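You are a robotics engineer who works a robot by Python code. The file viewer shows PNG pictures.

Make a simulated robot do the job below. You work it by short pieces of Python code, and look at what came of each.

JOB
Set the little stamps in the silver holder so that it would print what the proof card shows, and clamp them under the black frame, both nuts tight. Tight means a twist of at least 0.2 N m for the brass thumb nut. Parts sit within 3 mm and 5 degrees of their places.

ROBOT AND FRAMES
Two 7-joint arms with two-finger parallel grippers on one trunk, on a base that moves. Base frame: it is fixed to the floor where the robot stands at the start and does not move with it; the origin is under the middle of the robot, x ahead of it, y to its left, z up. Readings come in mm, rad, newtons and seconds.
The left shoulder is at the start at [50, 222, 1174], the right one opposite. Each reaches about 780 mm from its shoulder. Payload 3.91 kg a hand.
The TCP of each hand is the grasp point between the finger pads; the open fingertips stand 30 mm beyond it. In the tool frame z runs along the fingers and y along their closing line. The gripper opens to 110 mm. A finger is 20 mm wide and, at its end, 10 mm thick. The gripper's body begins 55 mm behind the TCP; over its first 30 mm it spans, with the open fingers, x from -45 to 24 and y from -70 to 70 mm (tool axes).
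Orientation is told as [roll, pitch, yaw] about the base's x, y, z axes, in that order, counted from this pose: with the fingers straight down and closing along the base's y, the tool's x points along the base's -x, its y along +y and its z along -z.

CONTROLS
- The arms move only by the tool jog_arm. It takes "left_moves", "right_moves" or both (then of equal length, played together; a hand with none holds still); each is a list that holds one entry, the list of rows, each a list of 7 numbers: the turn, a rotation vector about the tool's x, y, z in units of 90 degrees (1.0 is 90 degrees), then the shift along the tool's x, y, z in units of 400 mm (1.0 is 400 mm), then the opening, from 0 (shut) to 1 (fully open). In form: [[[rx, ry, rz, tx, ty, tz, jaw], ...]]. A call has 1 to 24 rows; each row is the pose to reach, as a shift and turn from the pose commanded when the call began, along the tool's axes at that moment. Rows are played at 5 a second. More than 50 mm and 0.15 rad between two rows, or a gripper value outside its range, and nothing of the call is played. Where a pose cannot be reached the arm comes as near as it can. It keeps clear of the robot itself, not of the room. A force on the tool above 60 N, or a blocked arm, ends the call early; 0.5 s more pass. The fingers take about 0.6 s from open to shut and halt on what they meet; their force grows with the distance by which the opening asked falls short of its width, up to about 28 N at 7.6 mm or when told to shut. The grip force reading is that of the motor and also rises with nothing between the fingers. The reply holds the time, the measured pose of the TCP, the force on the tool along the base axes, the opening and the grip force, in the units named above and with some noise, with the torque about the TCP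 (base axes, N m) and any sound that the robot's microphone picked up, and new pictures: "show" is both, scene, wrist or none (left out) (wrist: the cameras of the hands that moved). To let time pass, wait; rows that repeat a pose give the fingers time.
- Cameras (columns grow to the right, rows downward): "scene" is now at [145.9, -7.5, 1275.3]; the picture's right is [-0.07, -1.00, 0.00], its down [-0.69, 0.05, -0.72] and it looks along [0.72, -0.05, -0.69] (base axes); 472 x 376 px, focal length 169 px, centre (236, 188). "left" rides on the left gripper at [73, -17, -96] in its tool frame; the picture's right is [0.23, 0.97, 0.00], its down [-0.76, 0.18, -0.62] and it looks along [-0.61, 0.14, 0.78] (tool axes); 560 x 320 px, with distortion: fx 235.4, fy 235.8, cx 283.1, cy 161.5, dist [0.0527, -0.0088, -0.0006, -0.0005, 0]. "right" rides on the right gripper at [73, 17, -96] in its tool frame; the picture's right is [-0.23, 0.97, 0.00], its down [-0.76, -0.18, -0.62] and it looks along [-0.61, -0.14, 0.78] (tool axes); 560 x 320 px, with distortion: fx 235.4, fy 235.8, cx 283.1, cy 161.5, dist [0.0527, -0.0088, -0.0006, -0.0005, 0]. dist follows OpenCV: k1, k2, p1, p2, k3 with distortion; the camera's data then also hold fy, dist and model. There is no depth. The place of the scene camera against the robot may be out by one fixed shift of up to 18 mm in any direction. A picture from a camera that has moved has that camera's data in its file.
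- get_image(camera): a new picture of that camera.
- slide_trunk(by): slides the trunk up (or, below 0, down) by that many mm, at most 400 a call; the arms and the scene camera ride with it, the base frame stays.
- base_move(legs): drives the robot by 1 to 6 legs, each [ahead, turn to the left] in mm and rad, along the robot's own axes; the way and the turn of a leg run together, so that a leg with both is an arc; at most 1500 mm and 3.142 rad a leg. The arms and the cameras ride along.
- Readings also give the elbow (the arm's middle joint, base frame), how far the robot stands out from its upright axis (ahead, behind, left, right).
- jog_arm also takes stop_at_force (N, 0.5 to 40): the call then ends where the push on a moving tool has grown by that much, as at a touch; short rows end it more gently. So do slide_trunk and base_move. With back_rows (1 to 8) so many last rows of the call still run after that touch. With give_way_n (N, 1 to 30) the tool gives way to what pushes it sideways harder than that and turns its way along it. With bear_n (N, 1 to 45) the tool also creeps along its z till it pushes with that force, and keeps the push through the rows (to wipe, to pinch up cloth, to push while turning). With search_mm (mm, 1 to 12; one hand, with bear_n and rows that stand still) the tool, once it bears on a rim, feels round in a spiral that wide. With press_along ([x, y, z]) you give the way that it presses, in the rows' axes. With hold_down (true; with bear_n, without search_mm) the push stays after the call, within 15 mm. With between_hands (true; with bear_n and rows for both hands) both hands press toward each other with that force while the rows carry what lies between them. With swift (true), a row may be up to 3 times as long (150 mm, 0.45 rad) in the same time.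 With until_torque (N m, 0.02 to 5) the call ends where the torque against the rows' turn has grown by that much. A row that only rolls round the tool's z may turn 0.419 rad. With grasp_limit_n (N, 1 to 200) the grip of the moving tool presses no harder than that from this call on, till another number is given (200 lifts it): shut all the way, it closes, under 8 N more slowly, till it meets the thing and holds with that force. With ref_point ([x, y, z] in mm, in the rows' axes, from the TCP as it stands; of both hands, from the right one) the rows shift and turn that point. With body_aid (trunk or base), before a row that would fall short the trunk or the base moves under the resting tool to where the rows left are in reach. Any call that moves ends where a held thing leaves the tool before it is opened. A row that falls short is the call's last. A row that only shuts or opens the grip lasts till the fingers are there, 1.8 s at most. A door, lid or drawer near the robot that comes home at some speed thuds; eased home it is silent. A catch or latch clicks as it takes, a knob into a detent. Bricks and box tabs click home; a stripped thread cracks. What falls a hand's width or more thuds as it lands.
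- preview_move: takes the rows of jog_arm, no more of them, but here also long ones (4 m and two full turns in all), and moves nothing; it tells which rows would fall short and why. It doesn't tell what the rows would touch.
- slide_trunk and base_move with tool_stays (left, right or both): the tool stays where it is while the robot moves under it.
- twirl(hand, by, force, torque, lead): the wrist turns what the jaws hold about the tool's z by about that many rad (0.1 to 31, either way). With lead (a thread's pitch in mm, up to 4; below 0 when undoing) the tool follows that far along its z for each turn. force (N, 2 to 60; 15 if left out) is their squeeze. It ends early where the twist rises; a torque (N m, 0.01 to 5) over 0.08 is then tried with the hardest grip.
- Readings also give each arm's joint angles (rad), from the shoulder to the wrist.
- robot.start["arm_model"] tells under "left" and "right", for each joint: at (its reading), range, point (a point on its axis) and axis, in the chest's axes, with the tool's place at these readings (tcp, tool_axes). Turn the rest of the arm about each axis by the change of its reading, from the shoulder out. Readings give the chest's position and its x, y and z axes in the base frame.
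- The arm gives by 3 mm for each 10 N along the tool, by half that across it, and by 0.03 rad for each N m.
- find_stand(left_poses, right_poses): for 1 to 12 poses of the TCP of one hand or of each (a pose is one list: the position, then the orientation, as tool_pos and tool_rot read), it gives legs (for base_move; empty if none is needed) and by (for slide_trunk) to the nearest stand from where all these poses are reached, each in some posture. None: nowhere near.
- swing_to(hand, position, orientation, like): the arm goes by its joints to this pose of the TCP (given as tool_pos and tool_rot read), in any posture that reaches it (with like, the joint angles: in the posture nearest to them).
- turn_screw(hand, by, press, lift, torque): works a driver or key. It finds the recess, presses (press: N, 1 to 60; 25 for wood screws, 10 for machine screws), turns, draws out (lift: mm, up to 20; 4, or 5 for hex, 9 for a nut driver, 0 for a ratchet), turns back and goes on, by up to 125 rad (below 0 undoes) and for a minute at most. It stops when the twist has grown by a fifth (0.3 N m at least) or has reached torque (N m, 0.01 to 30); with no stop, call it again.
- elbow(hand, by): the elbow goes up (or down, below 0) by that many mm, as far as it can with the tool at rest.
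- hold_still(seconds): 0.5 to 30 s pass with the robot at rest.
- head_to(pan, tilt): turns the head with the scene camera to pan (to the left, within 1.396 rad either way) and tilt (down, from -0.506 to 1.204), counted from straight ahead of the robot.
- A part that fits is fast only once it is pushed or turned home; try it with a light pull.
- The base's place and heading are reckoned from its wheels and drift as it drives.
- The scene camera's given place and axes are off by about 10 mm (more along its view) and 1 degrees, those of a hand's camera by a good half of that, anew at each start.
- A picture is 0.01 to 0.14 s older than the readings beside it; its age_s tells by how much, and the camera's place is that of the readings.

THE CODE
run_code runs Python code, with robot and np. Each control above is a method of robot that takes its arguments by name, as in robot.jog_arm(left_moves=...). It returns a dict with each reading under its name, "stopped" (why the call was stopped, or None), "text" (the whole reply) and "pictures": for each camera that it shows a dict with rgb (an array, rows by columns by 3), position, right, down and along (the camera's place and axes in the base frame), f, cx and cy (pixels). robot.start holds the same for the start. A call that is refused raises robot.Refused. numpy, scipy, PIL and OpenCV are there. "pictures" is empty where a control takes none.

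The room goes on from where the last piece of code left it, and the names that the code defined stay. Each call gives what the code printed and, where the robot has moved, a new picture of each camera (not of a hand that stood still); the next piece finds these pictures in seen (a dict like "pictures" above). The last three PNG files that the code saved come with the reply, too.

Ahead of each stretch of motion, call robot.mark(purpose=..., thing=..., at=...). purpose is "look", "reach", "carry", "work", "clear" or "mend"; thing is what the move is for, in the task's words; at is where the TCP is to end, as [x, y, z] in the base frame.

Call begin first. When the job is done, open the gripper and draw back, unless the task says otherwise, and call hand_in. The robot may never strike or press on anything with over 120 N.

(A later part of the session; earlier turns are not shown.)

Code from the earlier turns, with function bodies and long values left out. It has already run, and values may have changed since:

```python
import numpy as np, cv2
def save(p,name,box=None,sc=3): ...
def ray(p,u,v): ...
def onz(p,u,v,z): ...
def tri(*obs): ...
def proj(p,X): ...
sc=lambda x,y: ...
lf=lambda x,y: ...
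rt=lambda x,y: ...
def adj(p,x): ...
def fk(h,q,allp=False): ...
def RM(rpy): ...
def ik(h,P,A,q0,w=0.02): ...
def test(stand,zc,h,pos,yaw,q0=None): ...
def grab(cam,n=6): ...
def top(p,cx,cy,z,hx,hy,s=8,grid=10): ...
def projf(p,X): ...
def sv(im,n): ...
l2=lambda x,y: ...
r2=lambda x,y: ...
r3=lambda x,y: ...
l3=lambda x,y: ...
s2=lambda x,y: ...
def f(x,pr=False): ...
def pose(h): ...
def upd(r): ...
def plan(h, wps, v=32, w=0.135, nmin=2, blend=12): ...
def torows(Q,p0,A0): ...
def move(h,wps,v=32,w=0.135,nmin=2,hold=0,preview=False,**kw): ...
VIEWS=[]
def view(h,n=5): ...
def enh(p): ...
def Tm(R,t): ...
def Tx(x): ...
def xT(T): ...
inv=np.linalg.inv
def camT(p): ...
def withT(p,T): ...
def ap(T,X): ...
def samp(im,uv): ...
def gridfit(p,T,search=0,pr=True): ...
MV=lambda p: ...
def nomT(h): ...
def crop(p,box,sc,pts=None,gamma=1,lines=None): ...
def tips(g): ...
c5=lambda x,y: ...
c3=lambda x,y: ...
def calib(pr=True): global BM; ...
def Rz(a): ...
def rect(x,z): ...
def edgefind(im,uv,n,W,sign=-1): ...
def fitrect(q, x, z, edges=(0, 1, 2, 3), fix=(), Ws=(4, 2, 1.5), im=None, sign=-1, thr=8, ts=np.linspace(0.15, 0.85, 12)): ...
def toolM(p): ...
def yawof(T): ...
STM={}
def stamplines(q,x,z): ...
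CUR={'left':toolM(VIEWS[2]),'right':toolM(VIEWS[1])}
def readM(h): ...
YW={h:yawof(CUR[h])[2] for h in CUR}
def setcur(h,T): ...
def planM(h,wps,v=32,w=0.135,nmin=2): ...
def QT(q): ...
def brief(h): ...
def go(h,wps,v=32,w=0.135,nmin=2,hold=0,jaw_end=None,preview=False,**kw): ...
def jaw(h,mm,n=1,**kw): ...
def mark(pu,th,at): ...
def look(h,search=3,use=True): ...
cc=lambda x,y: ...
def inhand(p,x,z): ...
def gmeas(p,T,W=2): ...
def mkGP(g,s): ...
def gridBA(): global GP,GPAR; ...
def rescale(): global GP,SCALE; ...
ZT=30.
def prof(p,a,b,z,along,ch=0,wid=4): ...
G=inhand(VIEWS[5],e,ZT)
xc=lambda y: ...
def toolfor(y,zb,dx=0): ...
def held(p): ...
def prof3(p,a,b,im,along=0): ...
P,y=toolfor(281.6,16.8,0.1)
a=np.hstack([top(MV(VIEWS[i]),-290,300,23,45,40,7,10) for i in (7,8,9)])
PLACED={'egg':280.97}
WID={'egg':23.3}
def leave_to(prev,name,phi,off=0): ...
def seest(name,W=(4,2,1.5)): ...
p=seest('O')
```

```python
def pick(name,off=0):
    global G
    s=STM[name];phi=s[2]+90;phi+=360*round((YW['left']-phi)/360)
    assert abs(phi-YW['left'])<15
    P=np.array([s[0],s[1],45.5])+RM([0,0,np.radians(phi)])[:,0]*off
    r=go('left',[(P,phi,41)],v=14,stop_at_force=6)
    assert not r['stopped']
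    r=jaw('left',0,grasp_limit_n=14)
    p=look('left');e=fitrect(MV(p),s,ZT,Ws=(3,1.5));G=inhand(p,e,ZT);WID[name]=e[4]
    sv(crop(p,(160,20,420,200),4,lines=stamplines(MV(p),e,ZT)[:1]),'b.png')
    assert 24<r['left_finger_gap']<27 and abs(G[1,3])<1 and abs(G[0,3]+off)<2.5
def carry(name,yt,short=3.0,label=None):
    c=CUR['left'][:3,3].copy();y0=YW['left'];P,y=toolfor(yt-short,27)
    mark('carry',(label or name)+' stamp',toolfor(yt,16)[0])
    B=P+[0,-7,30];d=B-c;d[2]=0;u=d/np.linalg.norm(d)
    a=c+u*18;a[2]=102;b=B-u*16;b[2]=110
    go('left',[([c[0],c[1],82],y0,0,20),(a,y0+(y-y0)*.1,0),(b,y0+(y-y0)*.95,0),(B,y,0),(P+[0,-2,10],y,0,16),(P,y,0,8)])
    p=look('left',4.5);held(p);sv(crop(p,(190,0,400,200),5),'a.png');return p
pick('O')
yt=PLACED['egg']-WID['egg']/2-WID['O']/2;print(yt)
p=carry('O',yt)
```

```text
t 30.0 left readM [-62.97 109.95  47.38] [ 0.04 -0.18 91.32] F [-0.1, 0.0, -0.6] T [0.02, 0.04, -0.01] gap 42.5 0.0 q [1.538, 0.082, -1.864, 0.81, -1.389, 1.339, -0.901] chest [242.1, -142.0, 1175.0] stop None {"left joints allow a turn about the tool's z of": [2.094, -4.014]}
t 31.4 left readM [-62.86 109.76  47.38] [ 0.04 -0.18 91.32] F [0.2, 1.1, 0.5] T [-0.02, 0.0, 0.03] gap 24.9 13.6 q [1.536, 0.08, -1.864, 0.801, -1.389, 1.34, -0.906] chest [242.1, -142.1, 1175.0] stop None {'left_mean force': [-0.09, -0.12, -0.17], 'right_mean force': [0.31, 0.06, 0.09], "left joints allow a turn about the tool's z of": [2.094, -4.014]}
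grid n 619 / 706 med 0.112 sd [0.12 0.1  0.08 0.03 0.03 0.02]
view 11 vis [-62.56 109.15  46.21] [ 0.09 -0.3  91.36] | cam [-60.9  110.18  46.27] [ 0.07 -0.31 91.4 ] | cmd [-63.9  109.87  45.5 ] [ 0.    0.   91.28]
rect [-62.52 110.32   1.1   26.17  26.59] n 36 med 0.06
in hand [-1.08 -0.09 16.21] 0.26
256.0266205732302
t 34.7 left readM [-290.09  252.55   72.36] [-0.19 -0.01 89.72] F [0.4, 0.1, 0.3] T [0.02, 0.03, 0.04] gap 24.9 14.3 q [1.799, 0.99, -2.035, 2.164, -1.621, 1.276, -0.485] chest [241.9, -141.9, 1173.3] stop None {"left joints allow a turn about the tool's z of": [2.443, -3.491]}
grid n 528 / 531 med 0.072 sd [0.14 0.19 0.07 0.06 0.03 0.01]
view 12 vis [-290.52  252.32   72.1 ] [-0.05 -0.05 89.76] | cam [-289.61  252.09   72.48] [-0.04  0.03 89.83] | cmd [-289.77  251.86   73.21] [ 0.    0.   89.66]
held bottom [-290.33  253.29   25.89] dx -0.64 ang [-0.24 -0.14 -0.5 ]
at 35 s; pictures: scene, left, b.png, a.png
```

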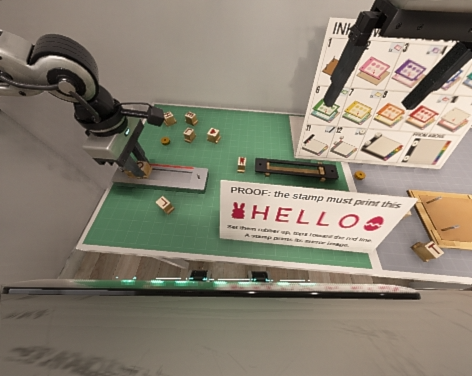

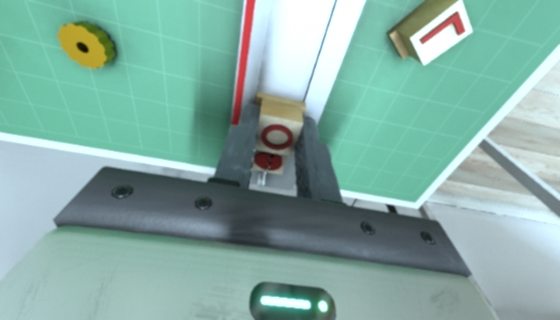

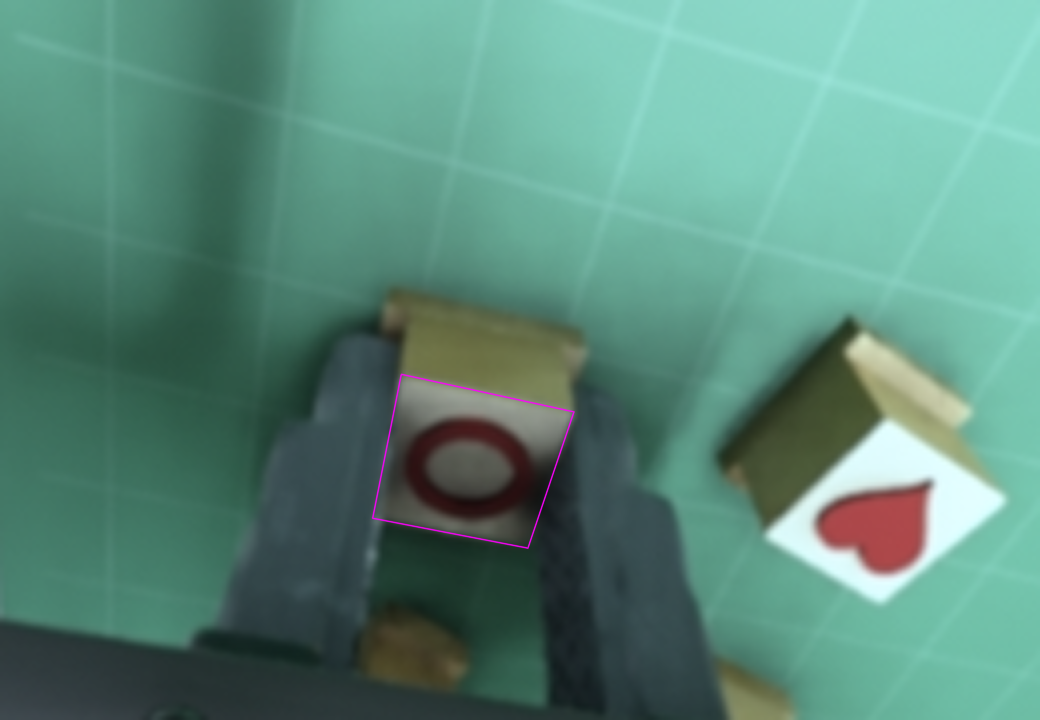

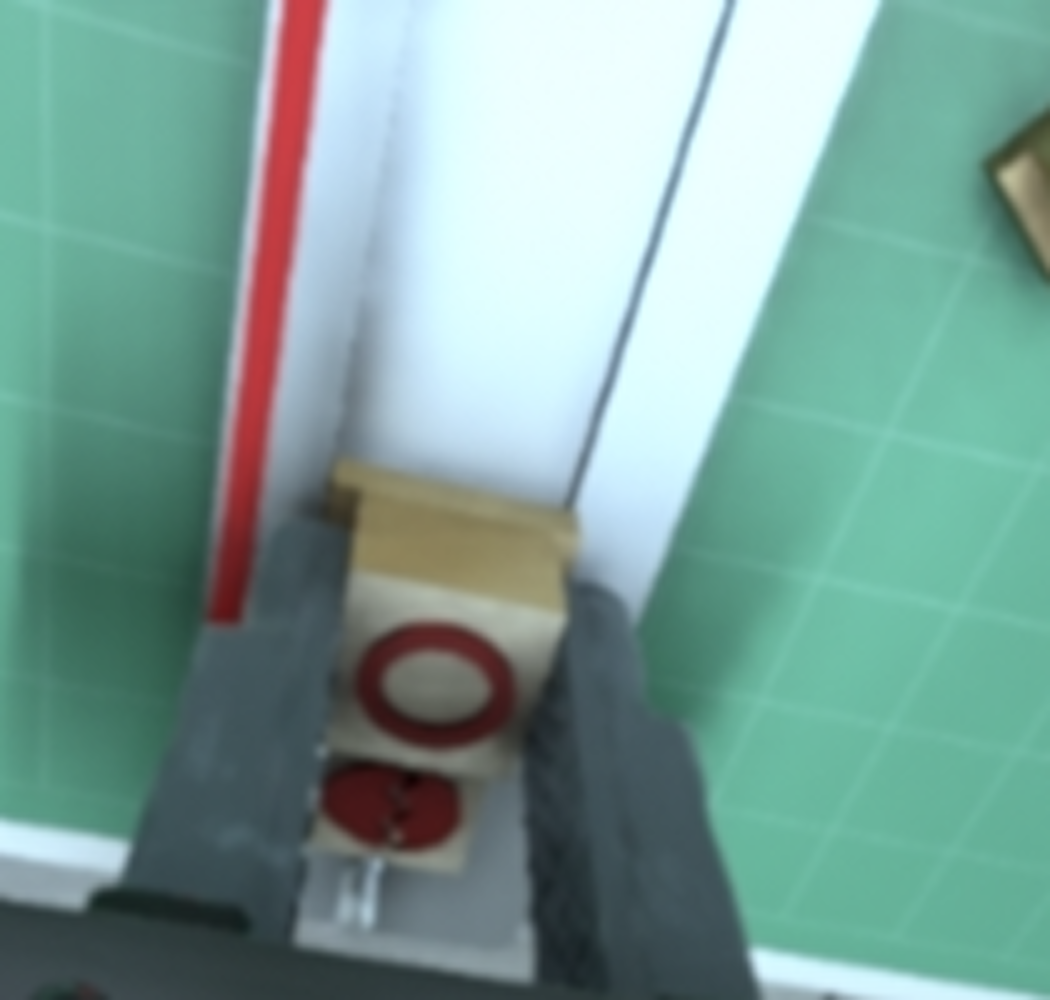

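```python
def front(p,w):
    T=toolM(p)@G;im=p['rgb'].astype(np.float32);rb=im[...,0]-im[...,2]
    print('foot x',prof3(p,ap(T,[22,-w/2,-27.5]),ap(T,[-22,-w/2,-27.5]),rb),'xc',round(xc(T[1,3]-w/2),2),'foot y',prof3(p,ap(T,[0,-w/2-5,-30]),ap(T,[0,-w/2+4,-30]),rb,1),'exp',ap(T,[0,-w/2,-30])[1].round(2))
    print('holder',prof(p,(-250,T[1,3]-25),(-333,T[1,3]-25),23,0,2))
def lower(yt,short=2.2,zb=16.2):
    P,y=toolfor(yt-short,zb);P1=P.copy();P1[2]=CUR['left'][2,3]-1.5
    r=go('left',[(P1,y,0,1.2),(P,y,0,3)],stop_at_force=4)
    p=look('left');b=held(p);sv(crop(p,(190,0,400,200),5),'a.png');return b
def slide(yt,over=0.6):
    P,y=toolfor(yt+over,16.2)
    r=go('left',[(P,y,0)],v=1.2,stop_at_force=2.5,hold=1)
    p=look('left');b=held(p);sv(crop(p,(190,0,400,200),5),'a.png');return b
front(p,WID['O'])
b=lower(yt)
if b[2]<18:
    b=slide(yt);front(VIEWS[-1],WID['O'])
```

```text
foot x [(-273.27, 21), (-306.94, -28)] xc -289.83 foot y [(240.21, 27)] exp 240.0
holder [(-254.6, -4), (-257.6, 64), (-259.3, -88), (-263.7, 86), (-268.1, -9), (-272.6, -23), (-275.8, 18), (-305.8, -82), (-307.1, 98), (-322.2, -74), (-326.1, 3)]
t 36.5 left readM [-289.39  252.71   62.16] [-0.07 -0.13 89.72] F [0.0, 0.7, 1.3] T [0.06, 0.02, -0.01] gap 24.9 13.1 q [1.775, 0.979, -2.044, 2.154, -1.646, 1.258, -0.478] chest [241.8, -141.8, 1173.4] stop None {"left joints allow a turn about the tool's z of": [2.443, -3.491]}
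grid n 523 / 525 med 0.068 sd [0.13 0.17 0.06 0.05 0.03 0.01]
view 13 vis [-290.14  251.53   62.38] [-0.03 -0.17 89.74] | cam [-289.92  252.01   61.67] [-0.02 -0.11 89.83] | cmd [-289.76  252.66   62.41] [ 0.    0.   89.66]
held bottom [-289.98  252.59   16.17] dx -0.27 ang [-0.12 -0.11 -0.52]
t 38.1 left readM [-289.95  256.18   62.36] [-0.19  0.1  89.72] F [0.7, 0.2, 0.0] T [0.01, 0.02, 0.0] gap 24.9 13.9 q [1.775, 0.995, -2.044, 2.155, -1.646, 1.258, -0.494] chest [241.9, -141.9, 1173.3] stop None {"left joints allow a turn about the tool's z of": [2.443, -3.491]}
grid n 503 / 507 med 0.07 sd [0.13 0.17 0.06 0.05 0.03 0.01]
view 14 vis [-290.15  255.54   62.44] [-0.08 -0.02 89.74] | cam [-290.17  256.56   62.53] [-0.17 -0.03 89.79] | cmd [-289.74  255.46   62.41] [ 0.    0.   89.66]
held bottom [-289.94  256.48   16.23] dx -0.28 ang [-0.28 -0.17 -0.51]
foot x [(-273.23, 12), (-307.81, -22)] xc -289.8 foot y [(243.5, 24)] exp 243.19
holder [(-254.5, -5), (-257.6, 62), (-259.2, -89), (-263.7, 87), (-269.2, -7), (-272.6, -27), (-276.1, 17), (-305.7, -85), (-307.1, 104), (-322.1, -71), (-326.3, 3)]
at 38 s; pictures: scene, left, a.png
```

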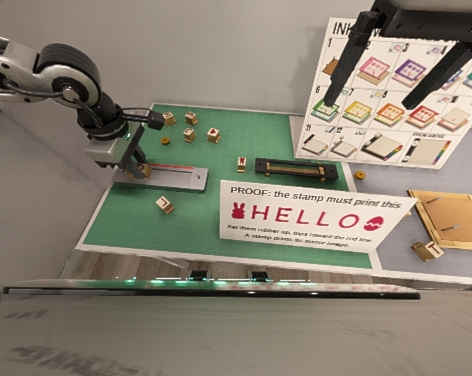

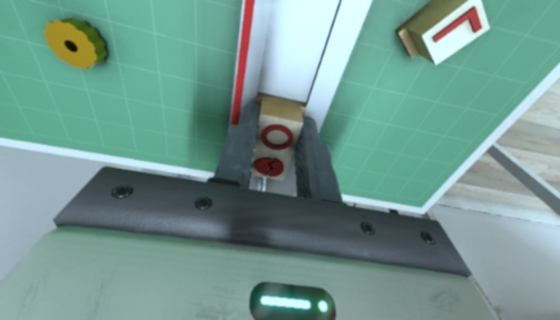

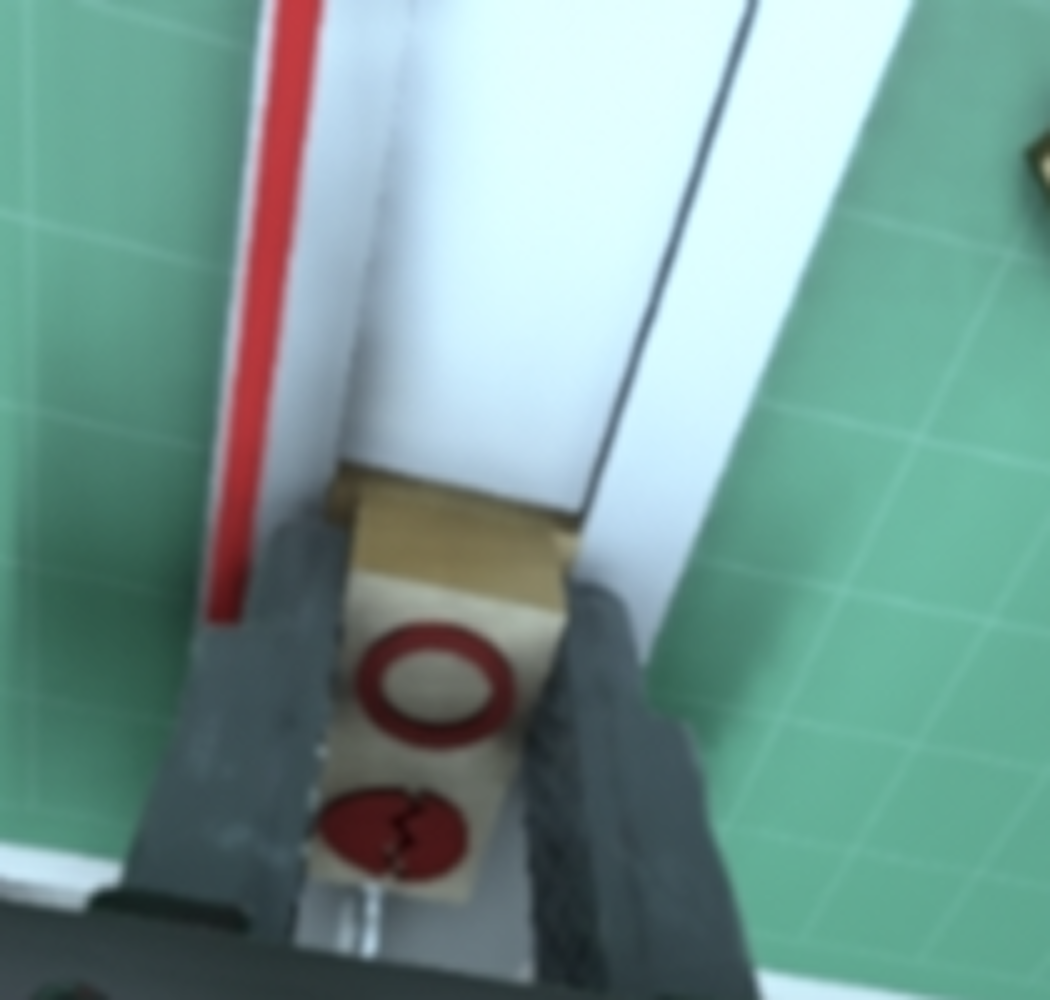

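```python
for i in (12,13,14):
    v=VIEWS[i];im=v['rgb'].astype(np.float32);print(i,prof3(v,[-300,260,46],[-300,300,46],im[...,0]-im[...,2],1),prof3(v,[-285,240,47],[-285,300,47],im[...,0]-im[...,1],1))
PLACED['O']=b[1]
STM['L1']=fitrect(MV(VIEWS[14]),[-369,180,54,27,20],ZT,Ws=(6,3,1.5),edges=(0,2,3),fix=(3,))
STM['L1']=fitrect(MV(VIEWS[6]),STM['L1'],ZT,Ws=(2,1.5))
s=STM['L1']
t=go('left',[([s[0],s[1],100],s[2]+90,46),([s[0],s[1],45],s[2]+90,46)],preview=True)
assert 'every row' in t
leave_to('O','L1',s[2]+90)
p=seest('L1')
```

```text
12 [(266.46, -9), (285.03, -5), (293.49, -6)] [(245.4, -7), (252.51, 16), (257.21, -11), (263.82, 8), (267.97, -10), (274.98, 14), (287.99, -14)]
13 [(292.49, -6)] [(245.35, 19), (249.01, -17), (256.96, 11), (261.02, -13), (274.78, 13), (287.94, -14)]
14 [(261.65, -6), (285.78, -6), (293.19, -7)] [(243.3, -7), (248.91, 19), (253.11, -16), (260.97, 10), (264.67, -13), (274.93, 17), (288.14, -14)]
rect [-370.44  180.99   55.24   27.     20.62] n 21 med 0.04
rect [-370.44  181.     55.19   27.     20.69] n 22 med 0.04
11 every row is in reach
t 38.7 left readM [-290.06  256.27   62.36] [-0.13  0.27 89.72] F [0.4, -0.4, -0.3] T [0.03, 0.02, 0.02] gap 40.2 0.1 q [1.775, 1.0, -2.042, 2.155, -1.644, 1.255, -0.497] chest [241.9, -141.9, 1173.3] stop None {'left_mean force': [0.32, -0.29, -0.35], 'right_mean force': [0.09, 0.28, -0.07], "left joints allow a turn about the tool's z of": [2.443, -3.491]}
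t 41.6 left readM [-370.58  182.63   78.22] [  0.21   0.12 144.95] F [0.3, 0.0, -0.4] T [-0.01, -0.01, 0.02] gap 46.2 0.1 q [1.784, 0.833, -2.011, 2.452, -1.698, 1.278, 0.929] chest [241.9, -141.8, 1173.4] stop None {"left joints allow a turn about the tool's z of": [3.84, -2.094]}
grid n 452 / 456 med 0.076 sd [0.19 0.33 0.09 0.09 0.04 0.02]
view 15 vis [-371.24  182.57   77.54] [  0.22   0.09 144.89] | cam [-370.68  183.83   78.55] [  0.29   0.12 144.9 ] | cmd [-370.44  181.     78.  ] [  0.     0.   145.19]
rect [-370.46  181.     55.26   26.99   20.45] n 24 med 0.06
at 42 s; pictures: scene, left, a.png
```

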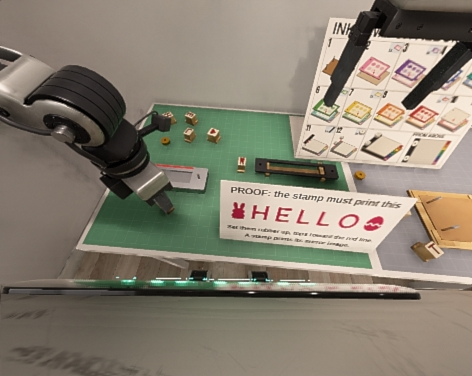

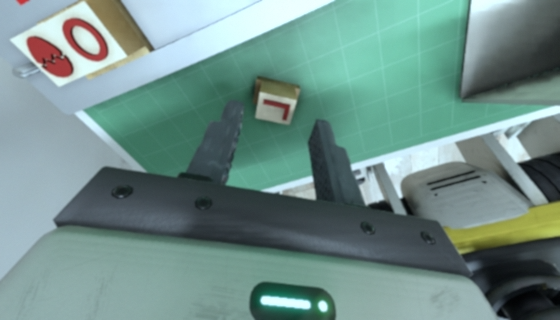

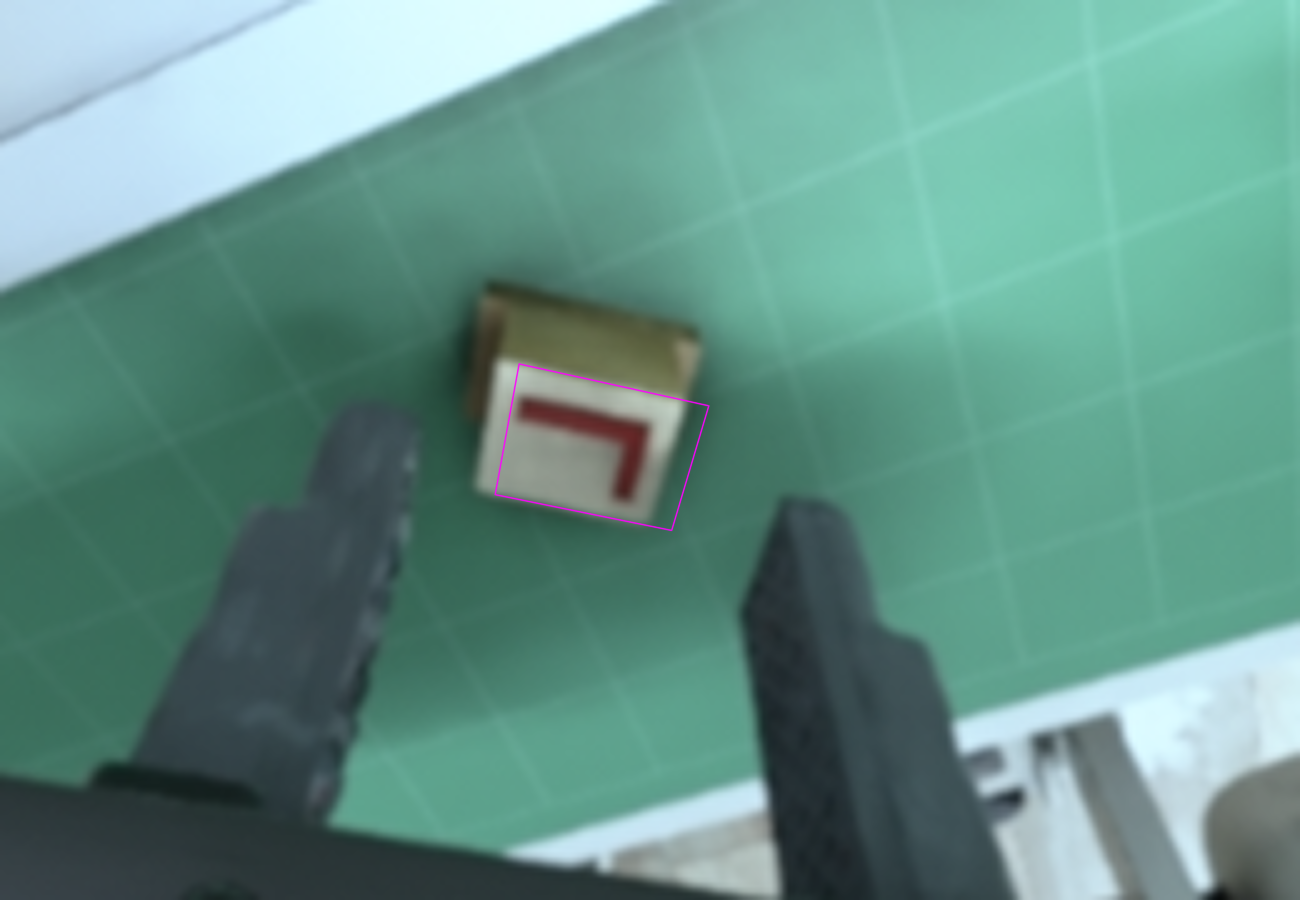

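```python
s=STM['L1'].copy();s[:2]+=3*Rz(s[2])[:2,0];STM['L1']=fitrect(MV(p),s,ZT,Ws=(2.5,1.5))
print('row');fitrect(MV(p),[-289.6,268,-0.6,26.6,49.5],46,Ws=(3,1.5),edges=(0,1,2))
assert np.linalg.norm(STM['L1'][:2]-s[:2])<1.5
pick('L1',1.5)
yt=PLACED['O']-26.3/2-20.1/2;print(yt)
p=carry('L1',yt,label='L');front(p,WID['L1'])
```

```text
rect [-368.61  183.66   54.85   26.59   20.51] n 48 med 0.06
row
rect [-290.48  267.54   -1.16   25.12   49.66] n 36 med 0.02
t 43.5 left readM [-367.6   183.06   45.72] [  0.21   0.   144.84] F [-0.2, 0.0, 0.9] T [-0.04, -0.03, -0.01] gap 42.1 0.0 q [1.696, 0.81, -2.058, 2.403, -1.81, 1.237, 0.935] chest [241.9, -141.9, 1173.4] stop None {"left joints allow a turn about the tool's z of": [4.014, -2.094]}
t 44.8 left readM [-367.51  183.27   45.82] [  0.21   0.   144.84] F [-0.2, 0.5, 0.2] T [0.02, 0.03, -0.02] gap 25.5 14.0 q [1.696, 0.81, -2.058, 2.403, -1.81, 1.237, 0.934] chest [241.9, -141.9, 1173.4] stop None {'left_mean force': [0.06, -0.14, -0.11], 'right_mean force': [-0.13, 0.03, 0.21], "left joints allow a turn about the tool's z of": [4.014, -2.094]}
grid n 387 / 393 med 0.082 sd [0.16 0.27 0.08 0.08 0.04 0.02]
view 16 vis [-366.69  182.62   45.77] [  0.23   0.06 144.84] | cam [-366.71  184.15   45.24] [  0.18   0.1  144.77] | cmd [-367.39  182.8    45.5 ] [  0.     0.   144.85]
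rect [-368.41  184.03   55.96   26.47   20.46] n 23 med 0.08
in hand [-2.24 -0.22 15.77] -1.12
233.28156959318792
t 47.9 left readM [-290.06  228.19   73.85] [-0.07 -0.13 88.46] F [0.4, -0.9, 0.1] T [-0.02, 0.02, 0.01] gap 25.1 12.9 q [1.768, 0.913, -1.995, 2.164, -1.621, 1.283, -0.428] chest [241.9, -140.7, 1175.0] stop None {"left joints allow a turn about the tool's z of": [2.443, -3.316]}
grid n 689 / 690 med 0.082 sd [0.12 0.16 0.05 0.04 0.02 0.01]
view 17 vis [-290.2   227.43   73.93] [-0.08 -0.05 88.5 ] | cam [-291.47  228.37   74.57] [-0.09 -0.13 88.53] | cmd [-290.16  228.07   72.77] [ 0.    0.   88.28]
held bottom [-289.74  229.73   28.16] dx 0.2 ang [ 0.11 -0.31 -0.38]
foot x [(-272.88, 17), (-306.71, -21)] xc -290.05 foot y [(219.66, 27)] exp 219.5
holder [(-255.0, -4), (-257.9, 57), (-259.6, -82), (-264.0, 80), (-269.9, -8), (-272.8, -24), (-278.3, 16), (-306.1, -76), (-307.5, 90), (-322.5, -72), (-326.7, 3)]
at 48 s; pictures: scene, left, b.png, a.png
```

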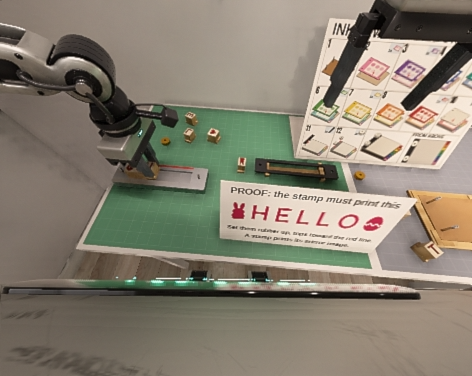

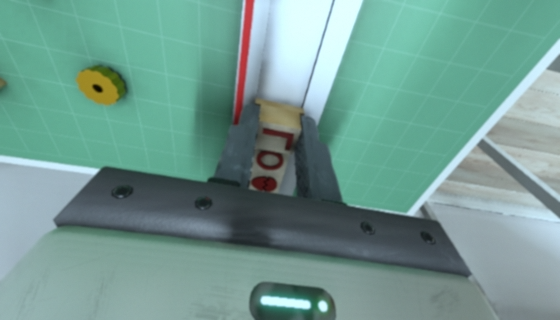

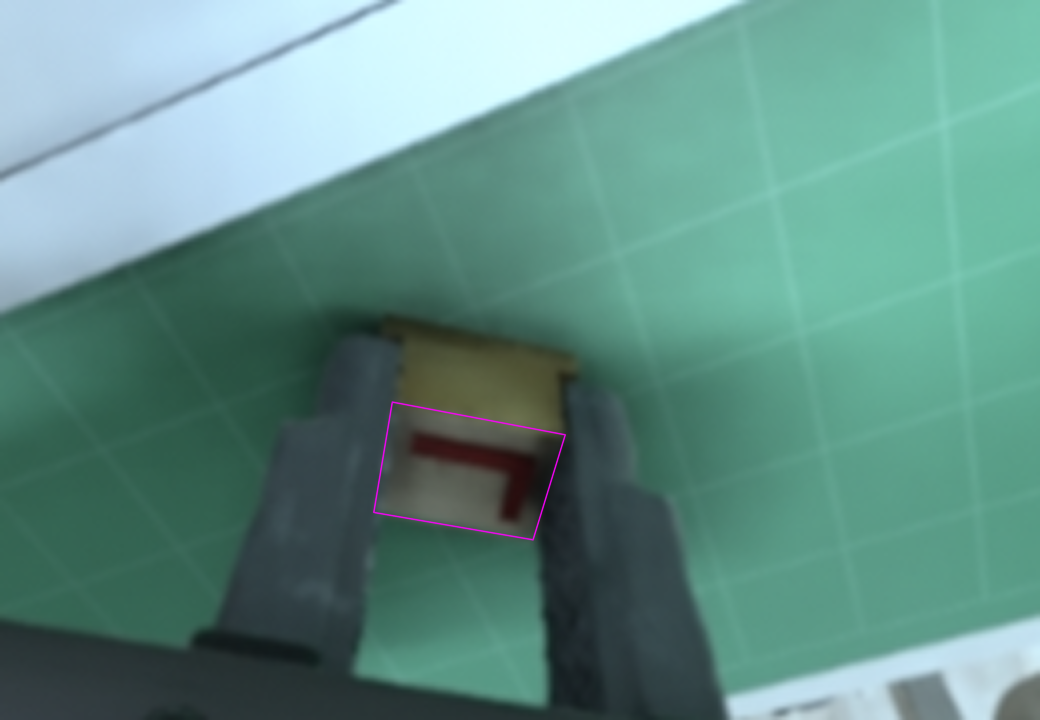

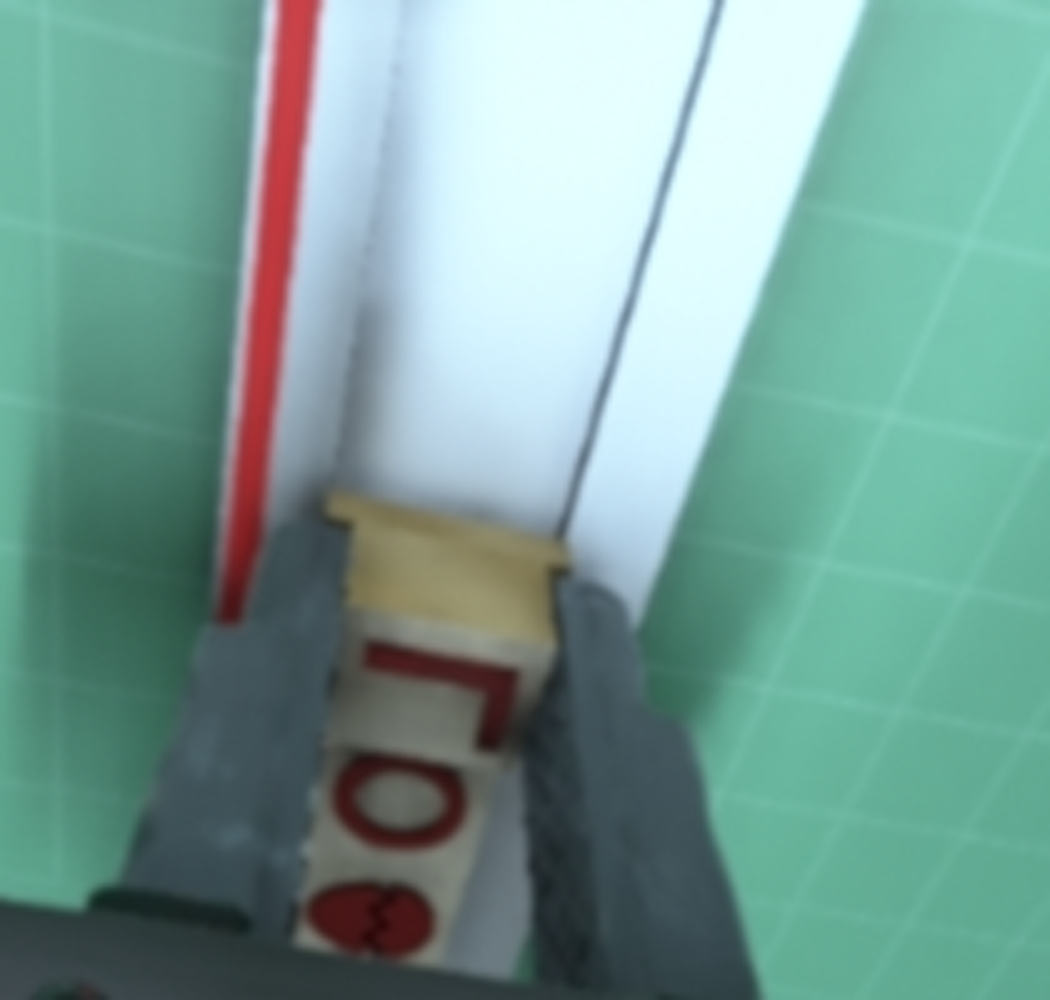

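```python
def footang(p,w,apply=True):
    global G
    T=toolM(p)@G;im=p['rgb'].astype(np.float32);rb=(im[...,0]-im[...,2])
    P=ap(T,[[x,-w/2,-30] for x in np.linspace(-14,14,20)]);uv=projf(MV(p),P);t=uv[-1]-uv[0];t/=np.linalg.norm(t);n=np.array([-t[1],t[0]]);n*=-np.sign(n[1])
    tg,g=edgefind(rb,uv,np.tile(n,(20,1)),2.5,-1)
    Q=ap(inv(T),[onz(MV(p),*u,P[0,2]) for u in tg]);k=np.polyfit(Q[:,0],Q[:,1],1);a=np.degrees(k[0])
    cur=np.degrees(np.arctan2(G[0,0],-G[1,0]));print('foot angle',round(a,2),'off',round(k[1]+w/2,2),'-> in hand',round(cur-a,2))
    if apply: G=G@Tm(Rz(cur-(cur-a)*0.5),[0,0,0])
footang(p,WID['L1'])
b=lower(yt)
if b[2]<18:
    b=slide(yt);front(VIEWS[-1],WID['L1'])
```

```text
foot angle -0.39 off 0.34 -> in hand -0.73
t 49.7 left readM [-290.34  229.27   62.25] [-0.3  -0.07 88.97] F [2.2, -0.1, 1.6] T [-0.01, -0.06, -0.01] gap 25.1 12.9 q [1.766, 0.906, -2.033, 2.162, -1.648, 1.248, -0.41] chest [241.7, -141.3, 1174.0] stop None {"left joints allow a turn about the tool's z of": [2.443, -3.316]}
grid n 663 / 669 med 0.084 sd [0.12 0.14 0.05 0.04 0.02 0.01]
view 18 vis [-290.73  228.58   62.45] [-0.28 -0.04 89.04] | cam [-290.11  228.28   61.01] [-0.3   0.03 89.14] | cmd [-290.12  228.87   61.97] [ 0.    0.   89.03]
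held bottom [-290.13  230.87   16.69] dx -0.2 ang [ 0.1  -0.51 -0.59]
t 50.8 left readM [-290.16  229.49   61.75] [-0.13 -0.13 88.92] F [0.6, -0.5, 0.4] T [0.03, -0.03, 0.01] gap 25.1 13.4 q [1.765, 0.904, -2.033, 2.157, -1.644, 1.248, -0.414] chest [241.5, -141.3, 1174.0] stop stopped in row 3 (left hand): the force on the tool changed by as much as was asked; the commanded pose now lies on the row's line, as far along as the tool got {"left joints allow a turn about the tool's z of": [2.443, -3.316], 'stopped in row 3 (left hand)': "the force on the tool changed by as much as was asked; the commanded pose now lies on the row's line, as far along as the tool got"}
grid n 658 / 664 med 0.083 sd [0.12 0.14 0.05 0.04 0.02 0.01]
view 19 vis [-290.56  228.81   62.  ] [-0.08 -0.07 89.04] | cam [-291.29  228.92   61.81] [-0.07 -0.09 89.12] | cmd [-290.16  229.49   61.75] [-0.13 -0.13 88.92]
held bottom [-290.11  231.12   16.23] dx -0.18 ang [ 0.13 -0.32 -0.6 ]
foot x [(-272.94, 9), (-307.98, -20)] xc -290.04 foot y [(221.3, 24)] exp 220.89
holder [(-255.2, -4), (-257.9, 61), (-259.5, -89), (-264.0, 89), (-268.5, -9), (-273.0, -31), (-277.9, 17), (-306.1, -88), (-307.4, 108), (-322.5, -72), (-326.0, 3)]
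at 51 s; pictures: scene, left, a.png
```

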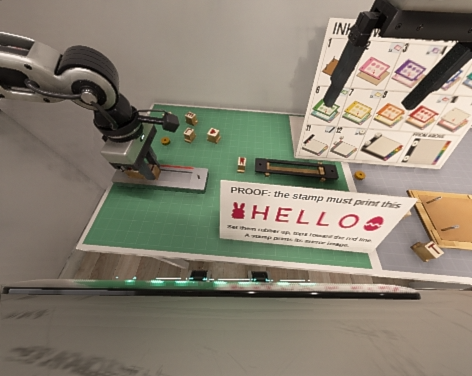

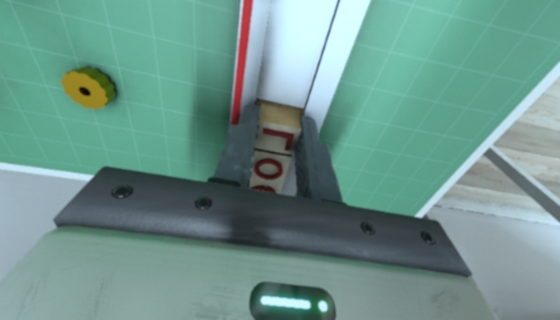

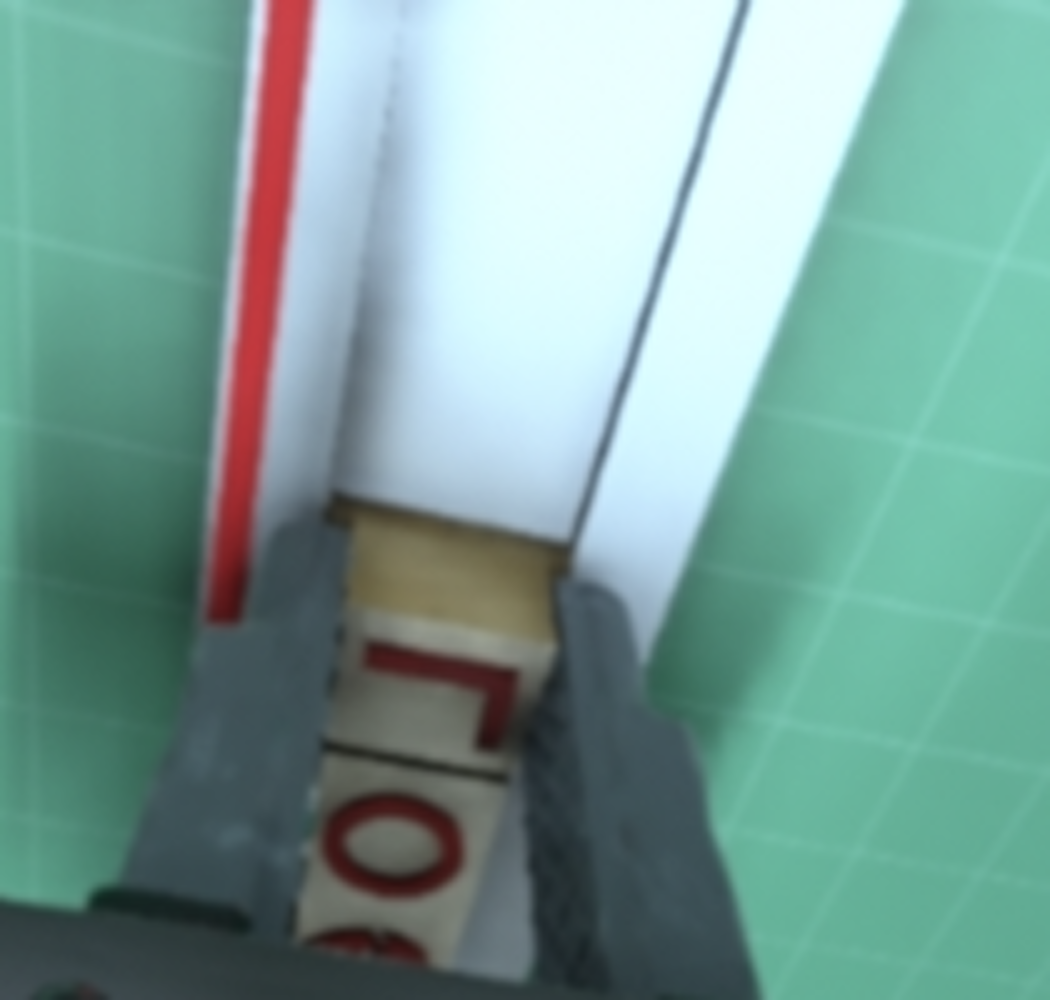

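```python
def slide(yt,over=0.5,F=6):
    P,y=toolfor(yt+over,16.3)
    r=go('left',[(P,y,0)],v=1.5,stop_at_force=F)
    p=look('left');b=held(p);sv(crop(p,(190,0,400,200),5),'c.png');return b
b=slide(yt);front(VIEWS[-1],WID['L1'])
if abs(b[1]-yt)<1 and b[2]<17.5:
    PLACED['L1']=b[1];s=STM['L2']
    t=go('left',[([s[0],s[1],100],s[2]+90,46),([s[0],s[1],45],s[2]+90,46)],preview=True)
    assert 'every row' in t
    leave_to('L','L2',s[2]+90)
    p=seest('L2')
```

```text
t 51.8 left readM [-290.61  231.56   62.45] [-0.13 -0.07 89.03] F [0.6, -0.7, 0.1] T [-0.04, -0.03, 0.01] gap 25.1 13.0 q [1.765, 0.913, -2.033, 2.157, -1.644, 1.248, -0.421] chest [241.6, -141.2, 1174.0] stop None {"left joints allow a turn about the tool's z of": [2.443, -3.316]}
grid n 649 / 655 med 0.077 sd [0.12 0.14 0.05 0.04 0.02 0.01]
view 20 vis [-290.55  230.81   62.  ] [-0.1   0.03 89.07] | cam [-290.58  230.89   62.29] [-0.12  0.08 89.11] | cmd [-290.09  231.57   62.07] [ 0.    0.   89.03]
held bottom [-290.09  233.05   16.23] dx -0.18 ang [ 0.03 -0.33 -0.56]
foot x [(-273.16, 10), (-308.0, -20)] xc -290.01 foot y [(223.64, 27)] exp 222.82
holder [(-254.9, -5), (-257.9, 61), (-259.5, -90), (-263.9, 91), (-268.4, -9), (-272.9, -31), (-277.2, 17), (-306.0, -89), (-307.4, 109), (-322.5, -73), (-326.5, 3)]
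25 every row is in reach
t 52.4 left readM [-291.06  232.22   62.35] [-0.13 -0.07 89.03] F [0.6, 0.7, -0.2] T [0.01, -0.01, 0.01] gap 40.4 0.0 q [1.766, 0.916, -2.035, 2.159, -1.646, 1.248, -0.424] chest [241.5, -141.3, 1174.0] stop None {'left_mean force': [0.27, 0.05, 0.22], 'right_mean force': [-0.02, 0.17, -0.14], "left joints allow a turn about the tool's z of": [2.443, -3.316]}
t 58.0 left readM [-135.41  177.11   77.18] [  -0.11   -0.1  -109.5 ] F [0.6, -0.2, 1.0] T [-0.01, 0.01, -0.01] gap 46.1 0.0 q [1.751, 0.454, -2.005, 1.433, -1.347, 1.25, 2.07] chest [242.1, -140.6, 1173.4] stop None {"left joints allow a turn about the tool's z of": [5.061, -0.873]}
grid n 667 / 734 med 0.094 sd [0.09 0.17 0.05 0.04 0.02 0.01]
view 21 vis [-134.85  177.02   78.01] [  -0.23   -0.1  -109.63] | cam [-136.52  178.77   77.46] [  -0.24   -0.04 -109.48] | cmd [-135.21  176.02   78.  ] [   0.      0.   -109.59]
rect [-135.26  175.64  160.47   26.43   20.47] n 38 med 0.08
at 58 s; pictures: scene, left, c.png, a.png
```

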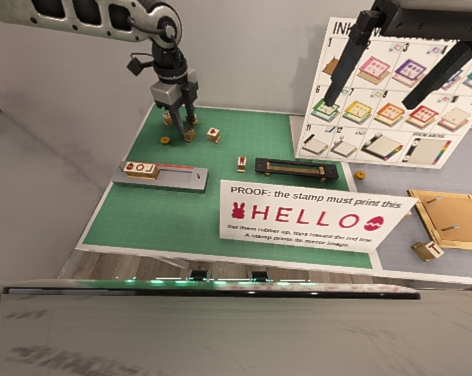

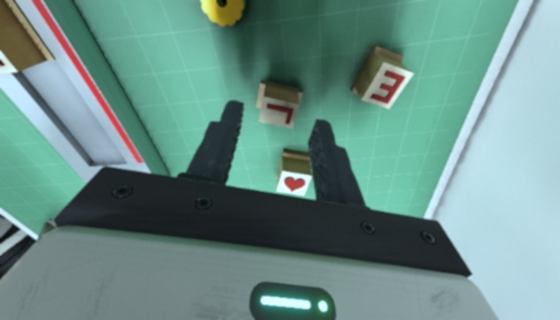

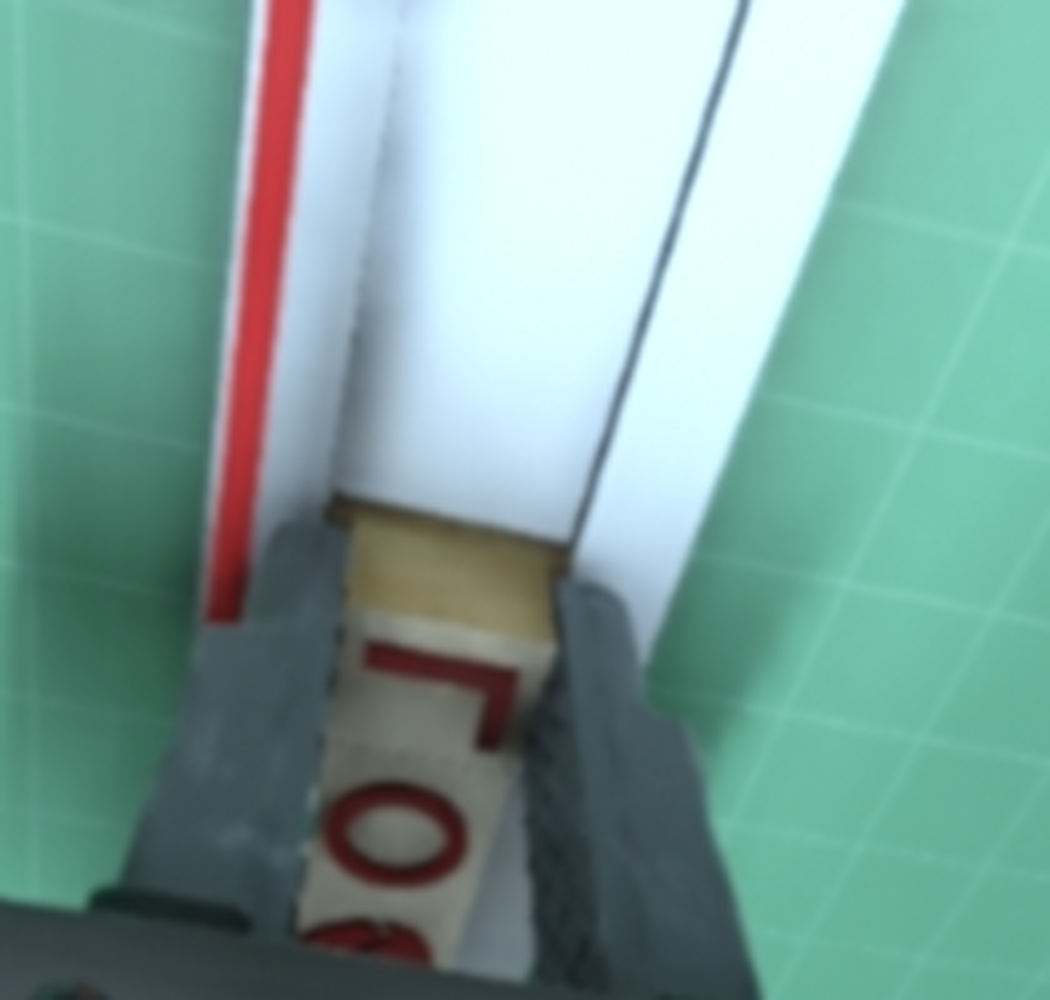

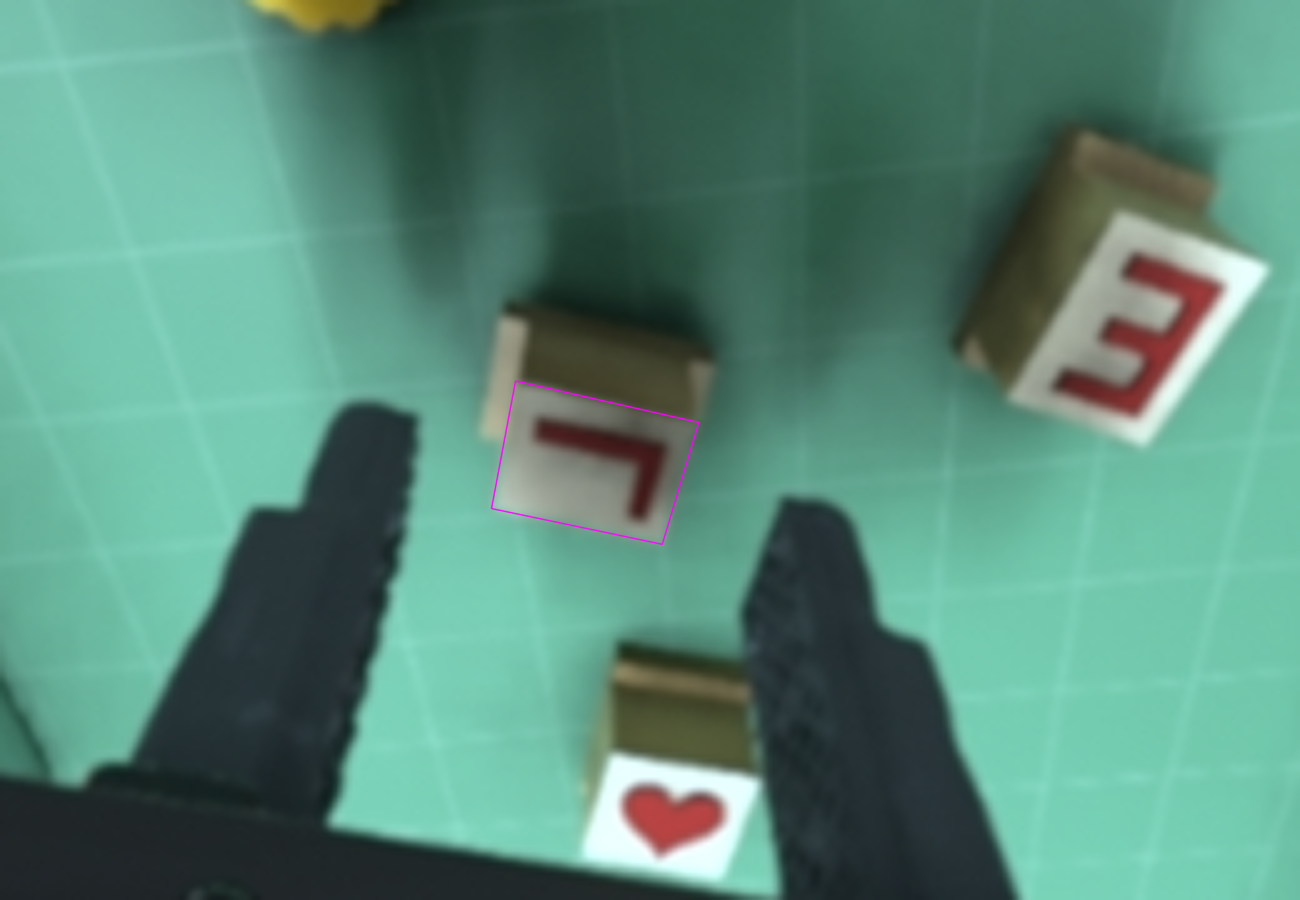

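```python
STM['E']=fitrect(MV(p),STM['E'],ZT,Ws=(3,1.5))
def pick(name,off=0):
    global G
    s=STM[name];phi=s[2]+90;phi+=360*round((YW['left']-phi)/360)
    assert abs(phi-YW['left'])<15
    P=np.array([s[0],s[1],45.5])+RM([0,0,np.radians(phi)])[:,0]*off
    r=go('left',[(P,phi,41)],v=14,stop_at_force=6)
    assert not r['stopped']
    r=jaw('left',0,grasp_limit_n=14)
    p=look('left');T=toolM(p);c=ap(inv(T),[s[0],s[1],ZT]);c[1]=-0.15;c=ap(T,c)
    e0=np.array([c[0],c[1],yawof(T)[2]-90,26.3,s[4]])
    e=fitrect(MV(p),e0,ZT,Ws=(3,1.5),edges=(0,2),fix=(3,),thr=4,im=p['rgb'].astype(np.float32).min(2))
    e[2]=(e[2]+e0[2])/2;G=inhand(p,e,ZT);WID[name]=s[4]
    sv(crop(p,(160,20,420,200),4,lines=stamplines(MV(p),e,ZT)[:1]),'b.png')
    assert 24<r['left_finger_gap']<27 and abs(G[1,3])<1 and abs(G[0,3]+off)<2.5
pick('L2',1.5)
yt=233.4-20.1;print(yt)
p=carry('L2',yt,label='L');front(p,WID['L2']);footang(p,WID['L2'],False)
```

```text
rect [-60.74 186.71  64.93  26.34  22.53] n 48 med 0.03
t 59.8 left readM [-134.63  178.88   44.28] [   0.12    0.13 -109.73] F [0.1, -0.3, -0.4] T [0.0, -0.02, 0.0] gap 42.2 0.2 q [1.689, 0.443, -2.028, 1.414, -1.393, 1.189, 2.075] chest [242.1, -140.7, 1173.4] stop None {"left joints allow a turn about the tool's z of": [5.061, -0.873]}
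t 61.2 left readM [-134.6   178.48   45.18] [   0.01    0.13 -109.73] F [0.5, -0.1, 0.3] T [-0.02, -0.01, 0.0] gap 25.3 13.2 q [1.688, 0.442, -2.028, 1.408, -1.393, 1.189, 2.072] chest [242.1, -140.7, 1173.4] stop None {'left_mean force': [0.06, -0.28, 0.13], 'right_mean force': [-0.02, 0.0, -0.16], "left joints allow a turn about the tool's z of": [5.061, -0.873]}
grid n 527 / 598 med 0.077 sd [0.08 0.11 0.04 0.04 0.02 0.01]
view 22 vis [-133.5   178.39   44.16] [   0.16    0.08 -109.69] | cam [-135.75  178.72   44.93] [   0.09    0.06 -109.74] | cmd [-134.76  177.05   45.5 ] [   0.      0.   -109.53]
rect [-134.62  175.62 -198.54   26.3    20.57] n 5 med 0.08
in hand [-3.   -0.15 14.15] -0.58
213.3
t 67.6 left readM [-291.88  205.59   73.65] [ 0.04 -0.18 89.09] F [1.2, 0.3, 0.1] T [-0.01, 0.02, -0.03] gap 25.2 13.2 q [1.765, 0.836, -1.986, 2.159, -1.611, 1.278, -0.347] chest [242.1, -140.4, 1172.8] stop None {"left joints allow a turn about the tool's z of": [2.618, -3.316]}
grid n 752 / 762 med 0.079 sd [0.11 0.14 0.04 0.04 0.02 0.01]
view 23 vis [-291.25  205.8    72.51] [ 0.14 -0.21 89.06] | cam [-292.16  207.67   73.57] [ 0.13 -0.17 89.05] | cmd [-290.32  207.32   71.16] [ 0.    0.   88.82]
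held bottom [-291.06  209.01   28.36] dx -0.9 ang [ 0.29 -0.03 -0.36]
foot x [(-269.78, 5), (-274.39, 15), (-307.72, -15)] xc -290.27 foot y [(199.13, 24)] exp 198.77
holder [(-254.5, -5), (-258.1, 64), (-259.9, -89), (-264.2, 84), (-267.9, -7), (-273.1, -21), (-277.5, 16), (-306.3, -76), (-307.7, 94), (-322.8, -72), (-326.1, 2)]
foot angle -0.65 off 0.44 -> in hand 0.07
at 68 s; pictures: scene, left, b.png, a.png
```

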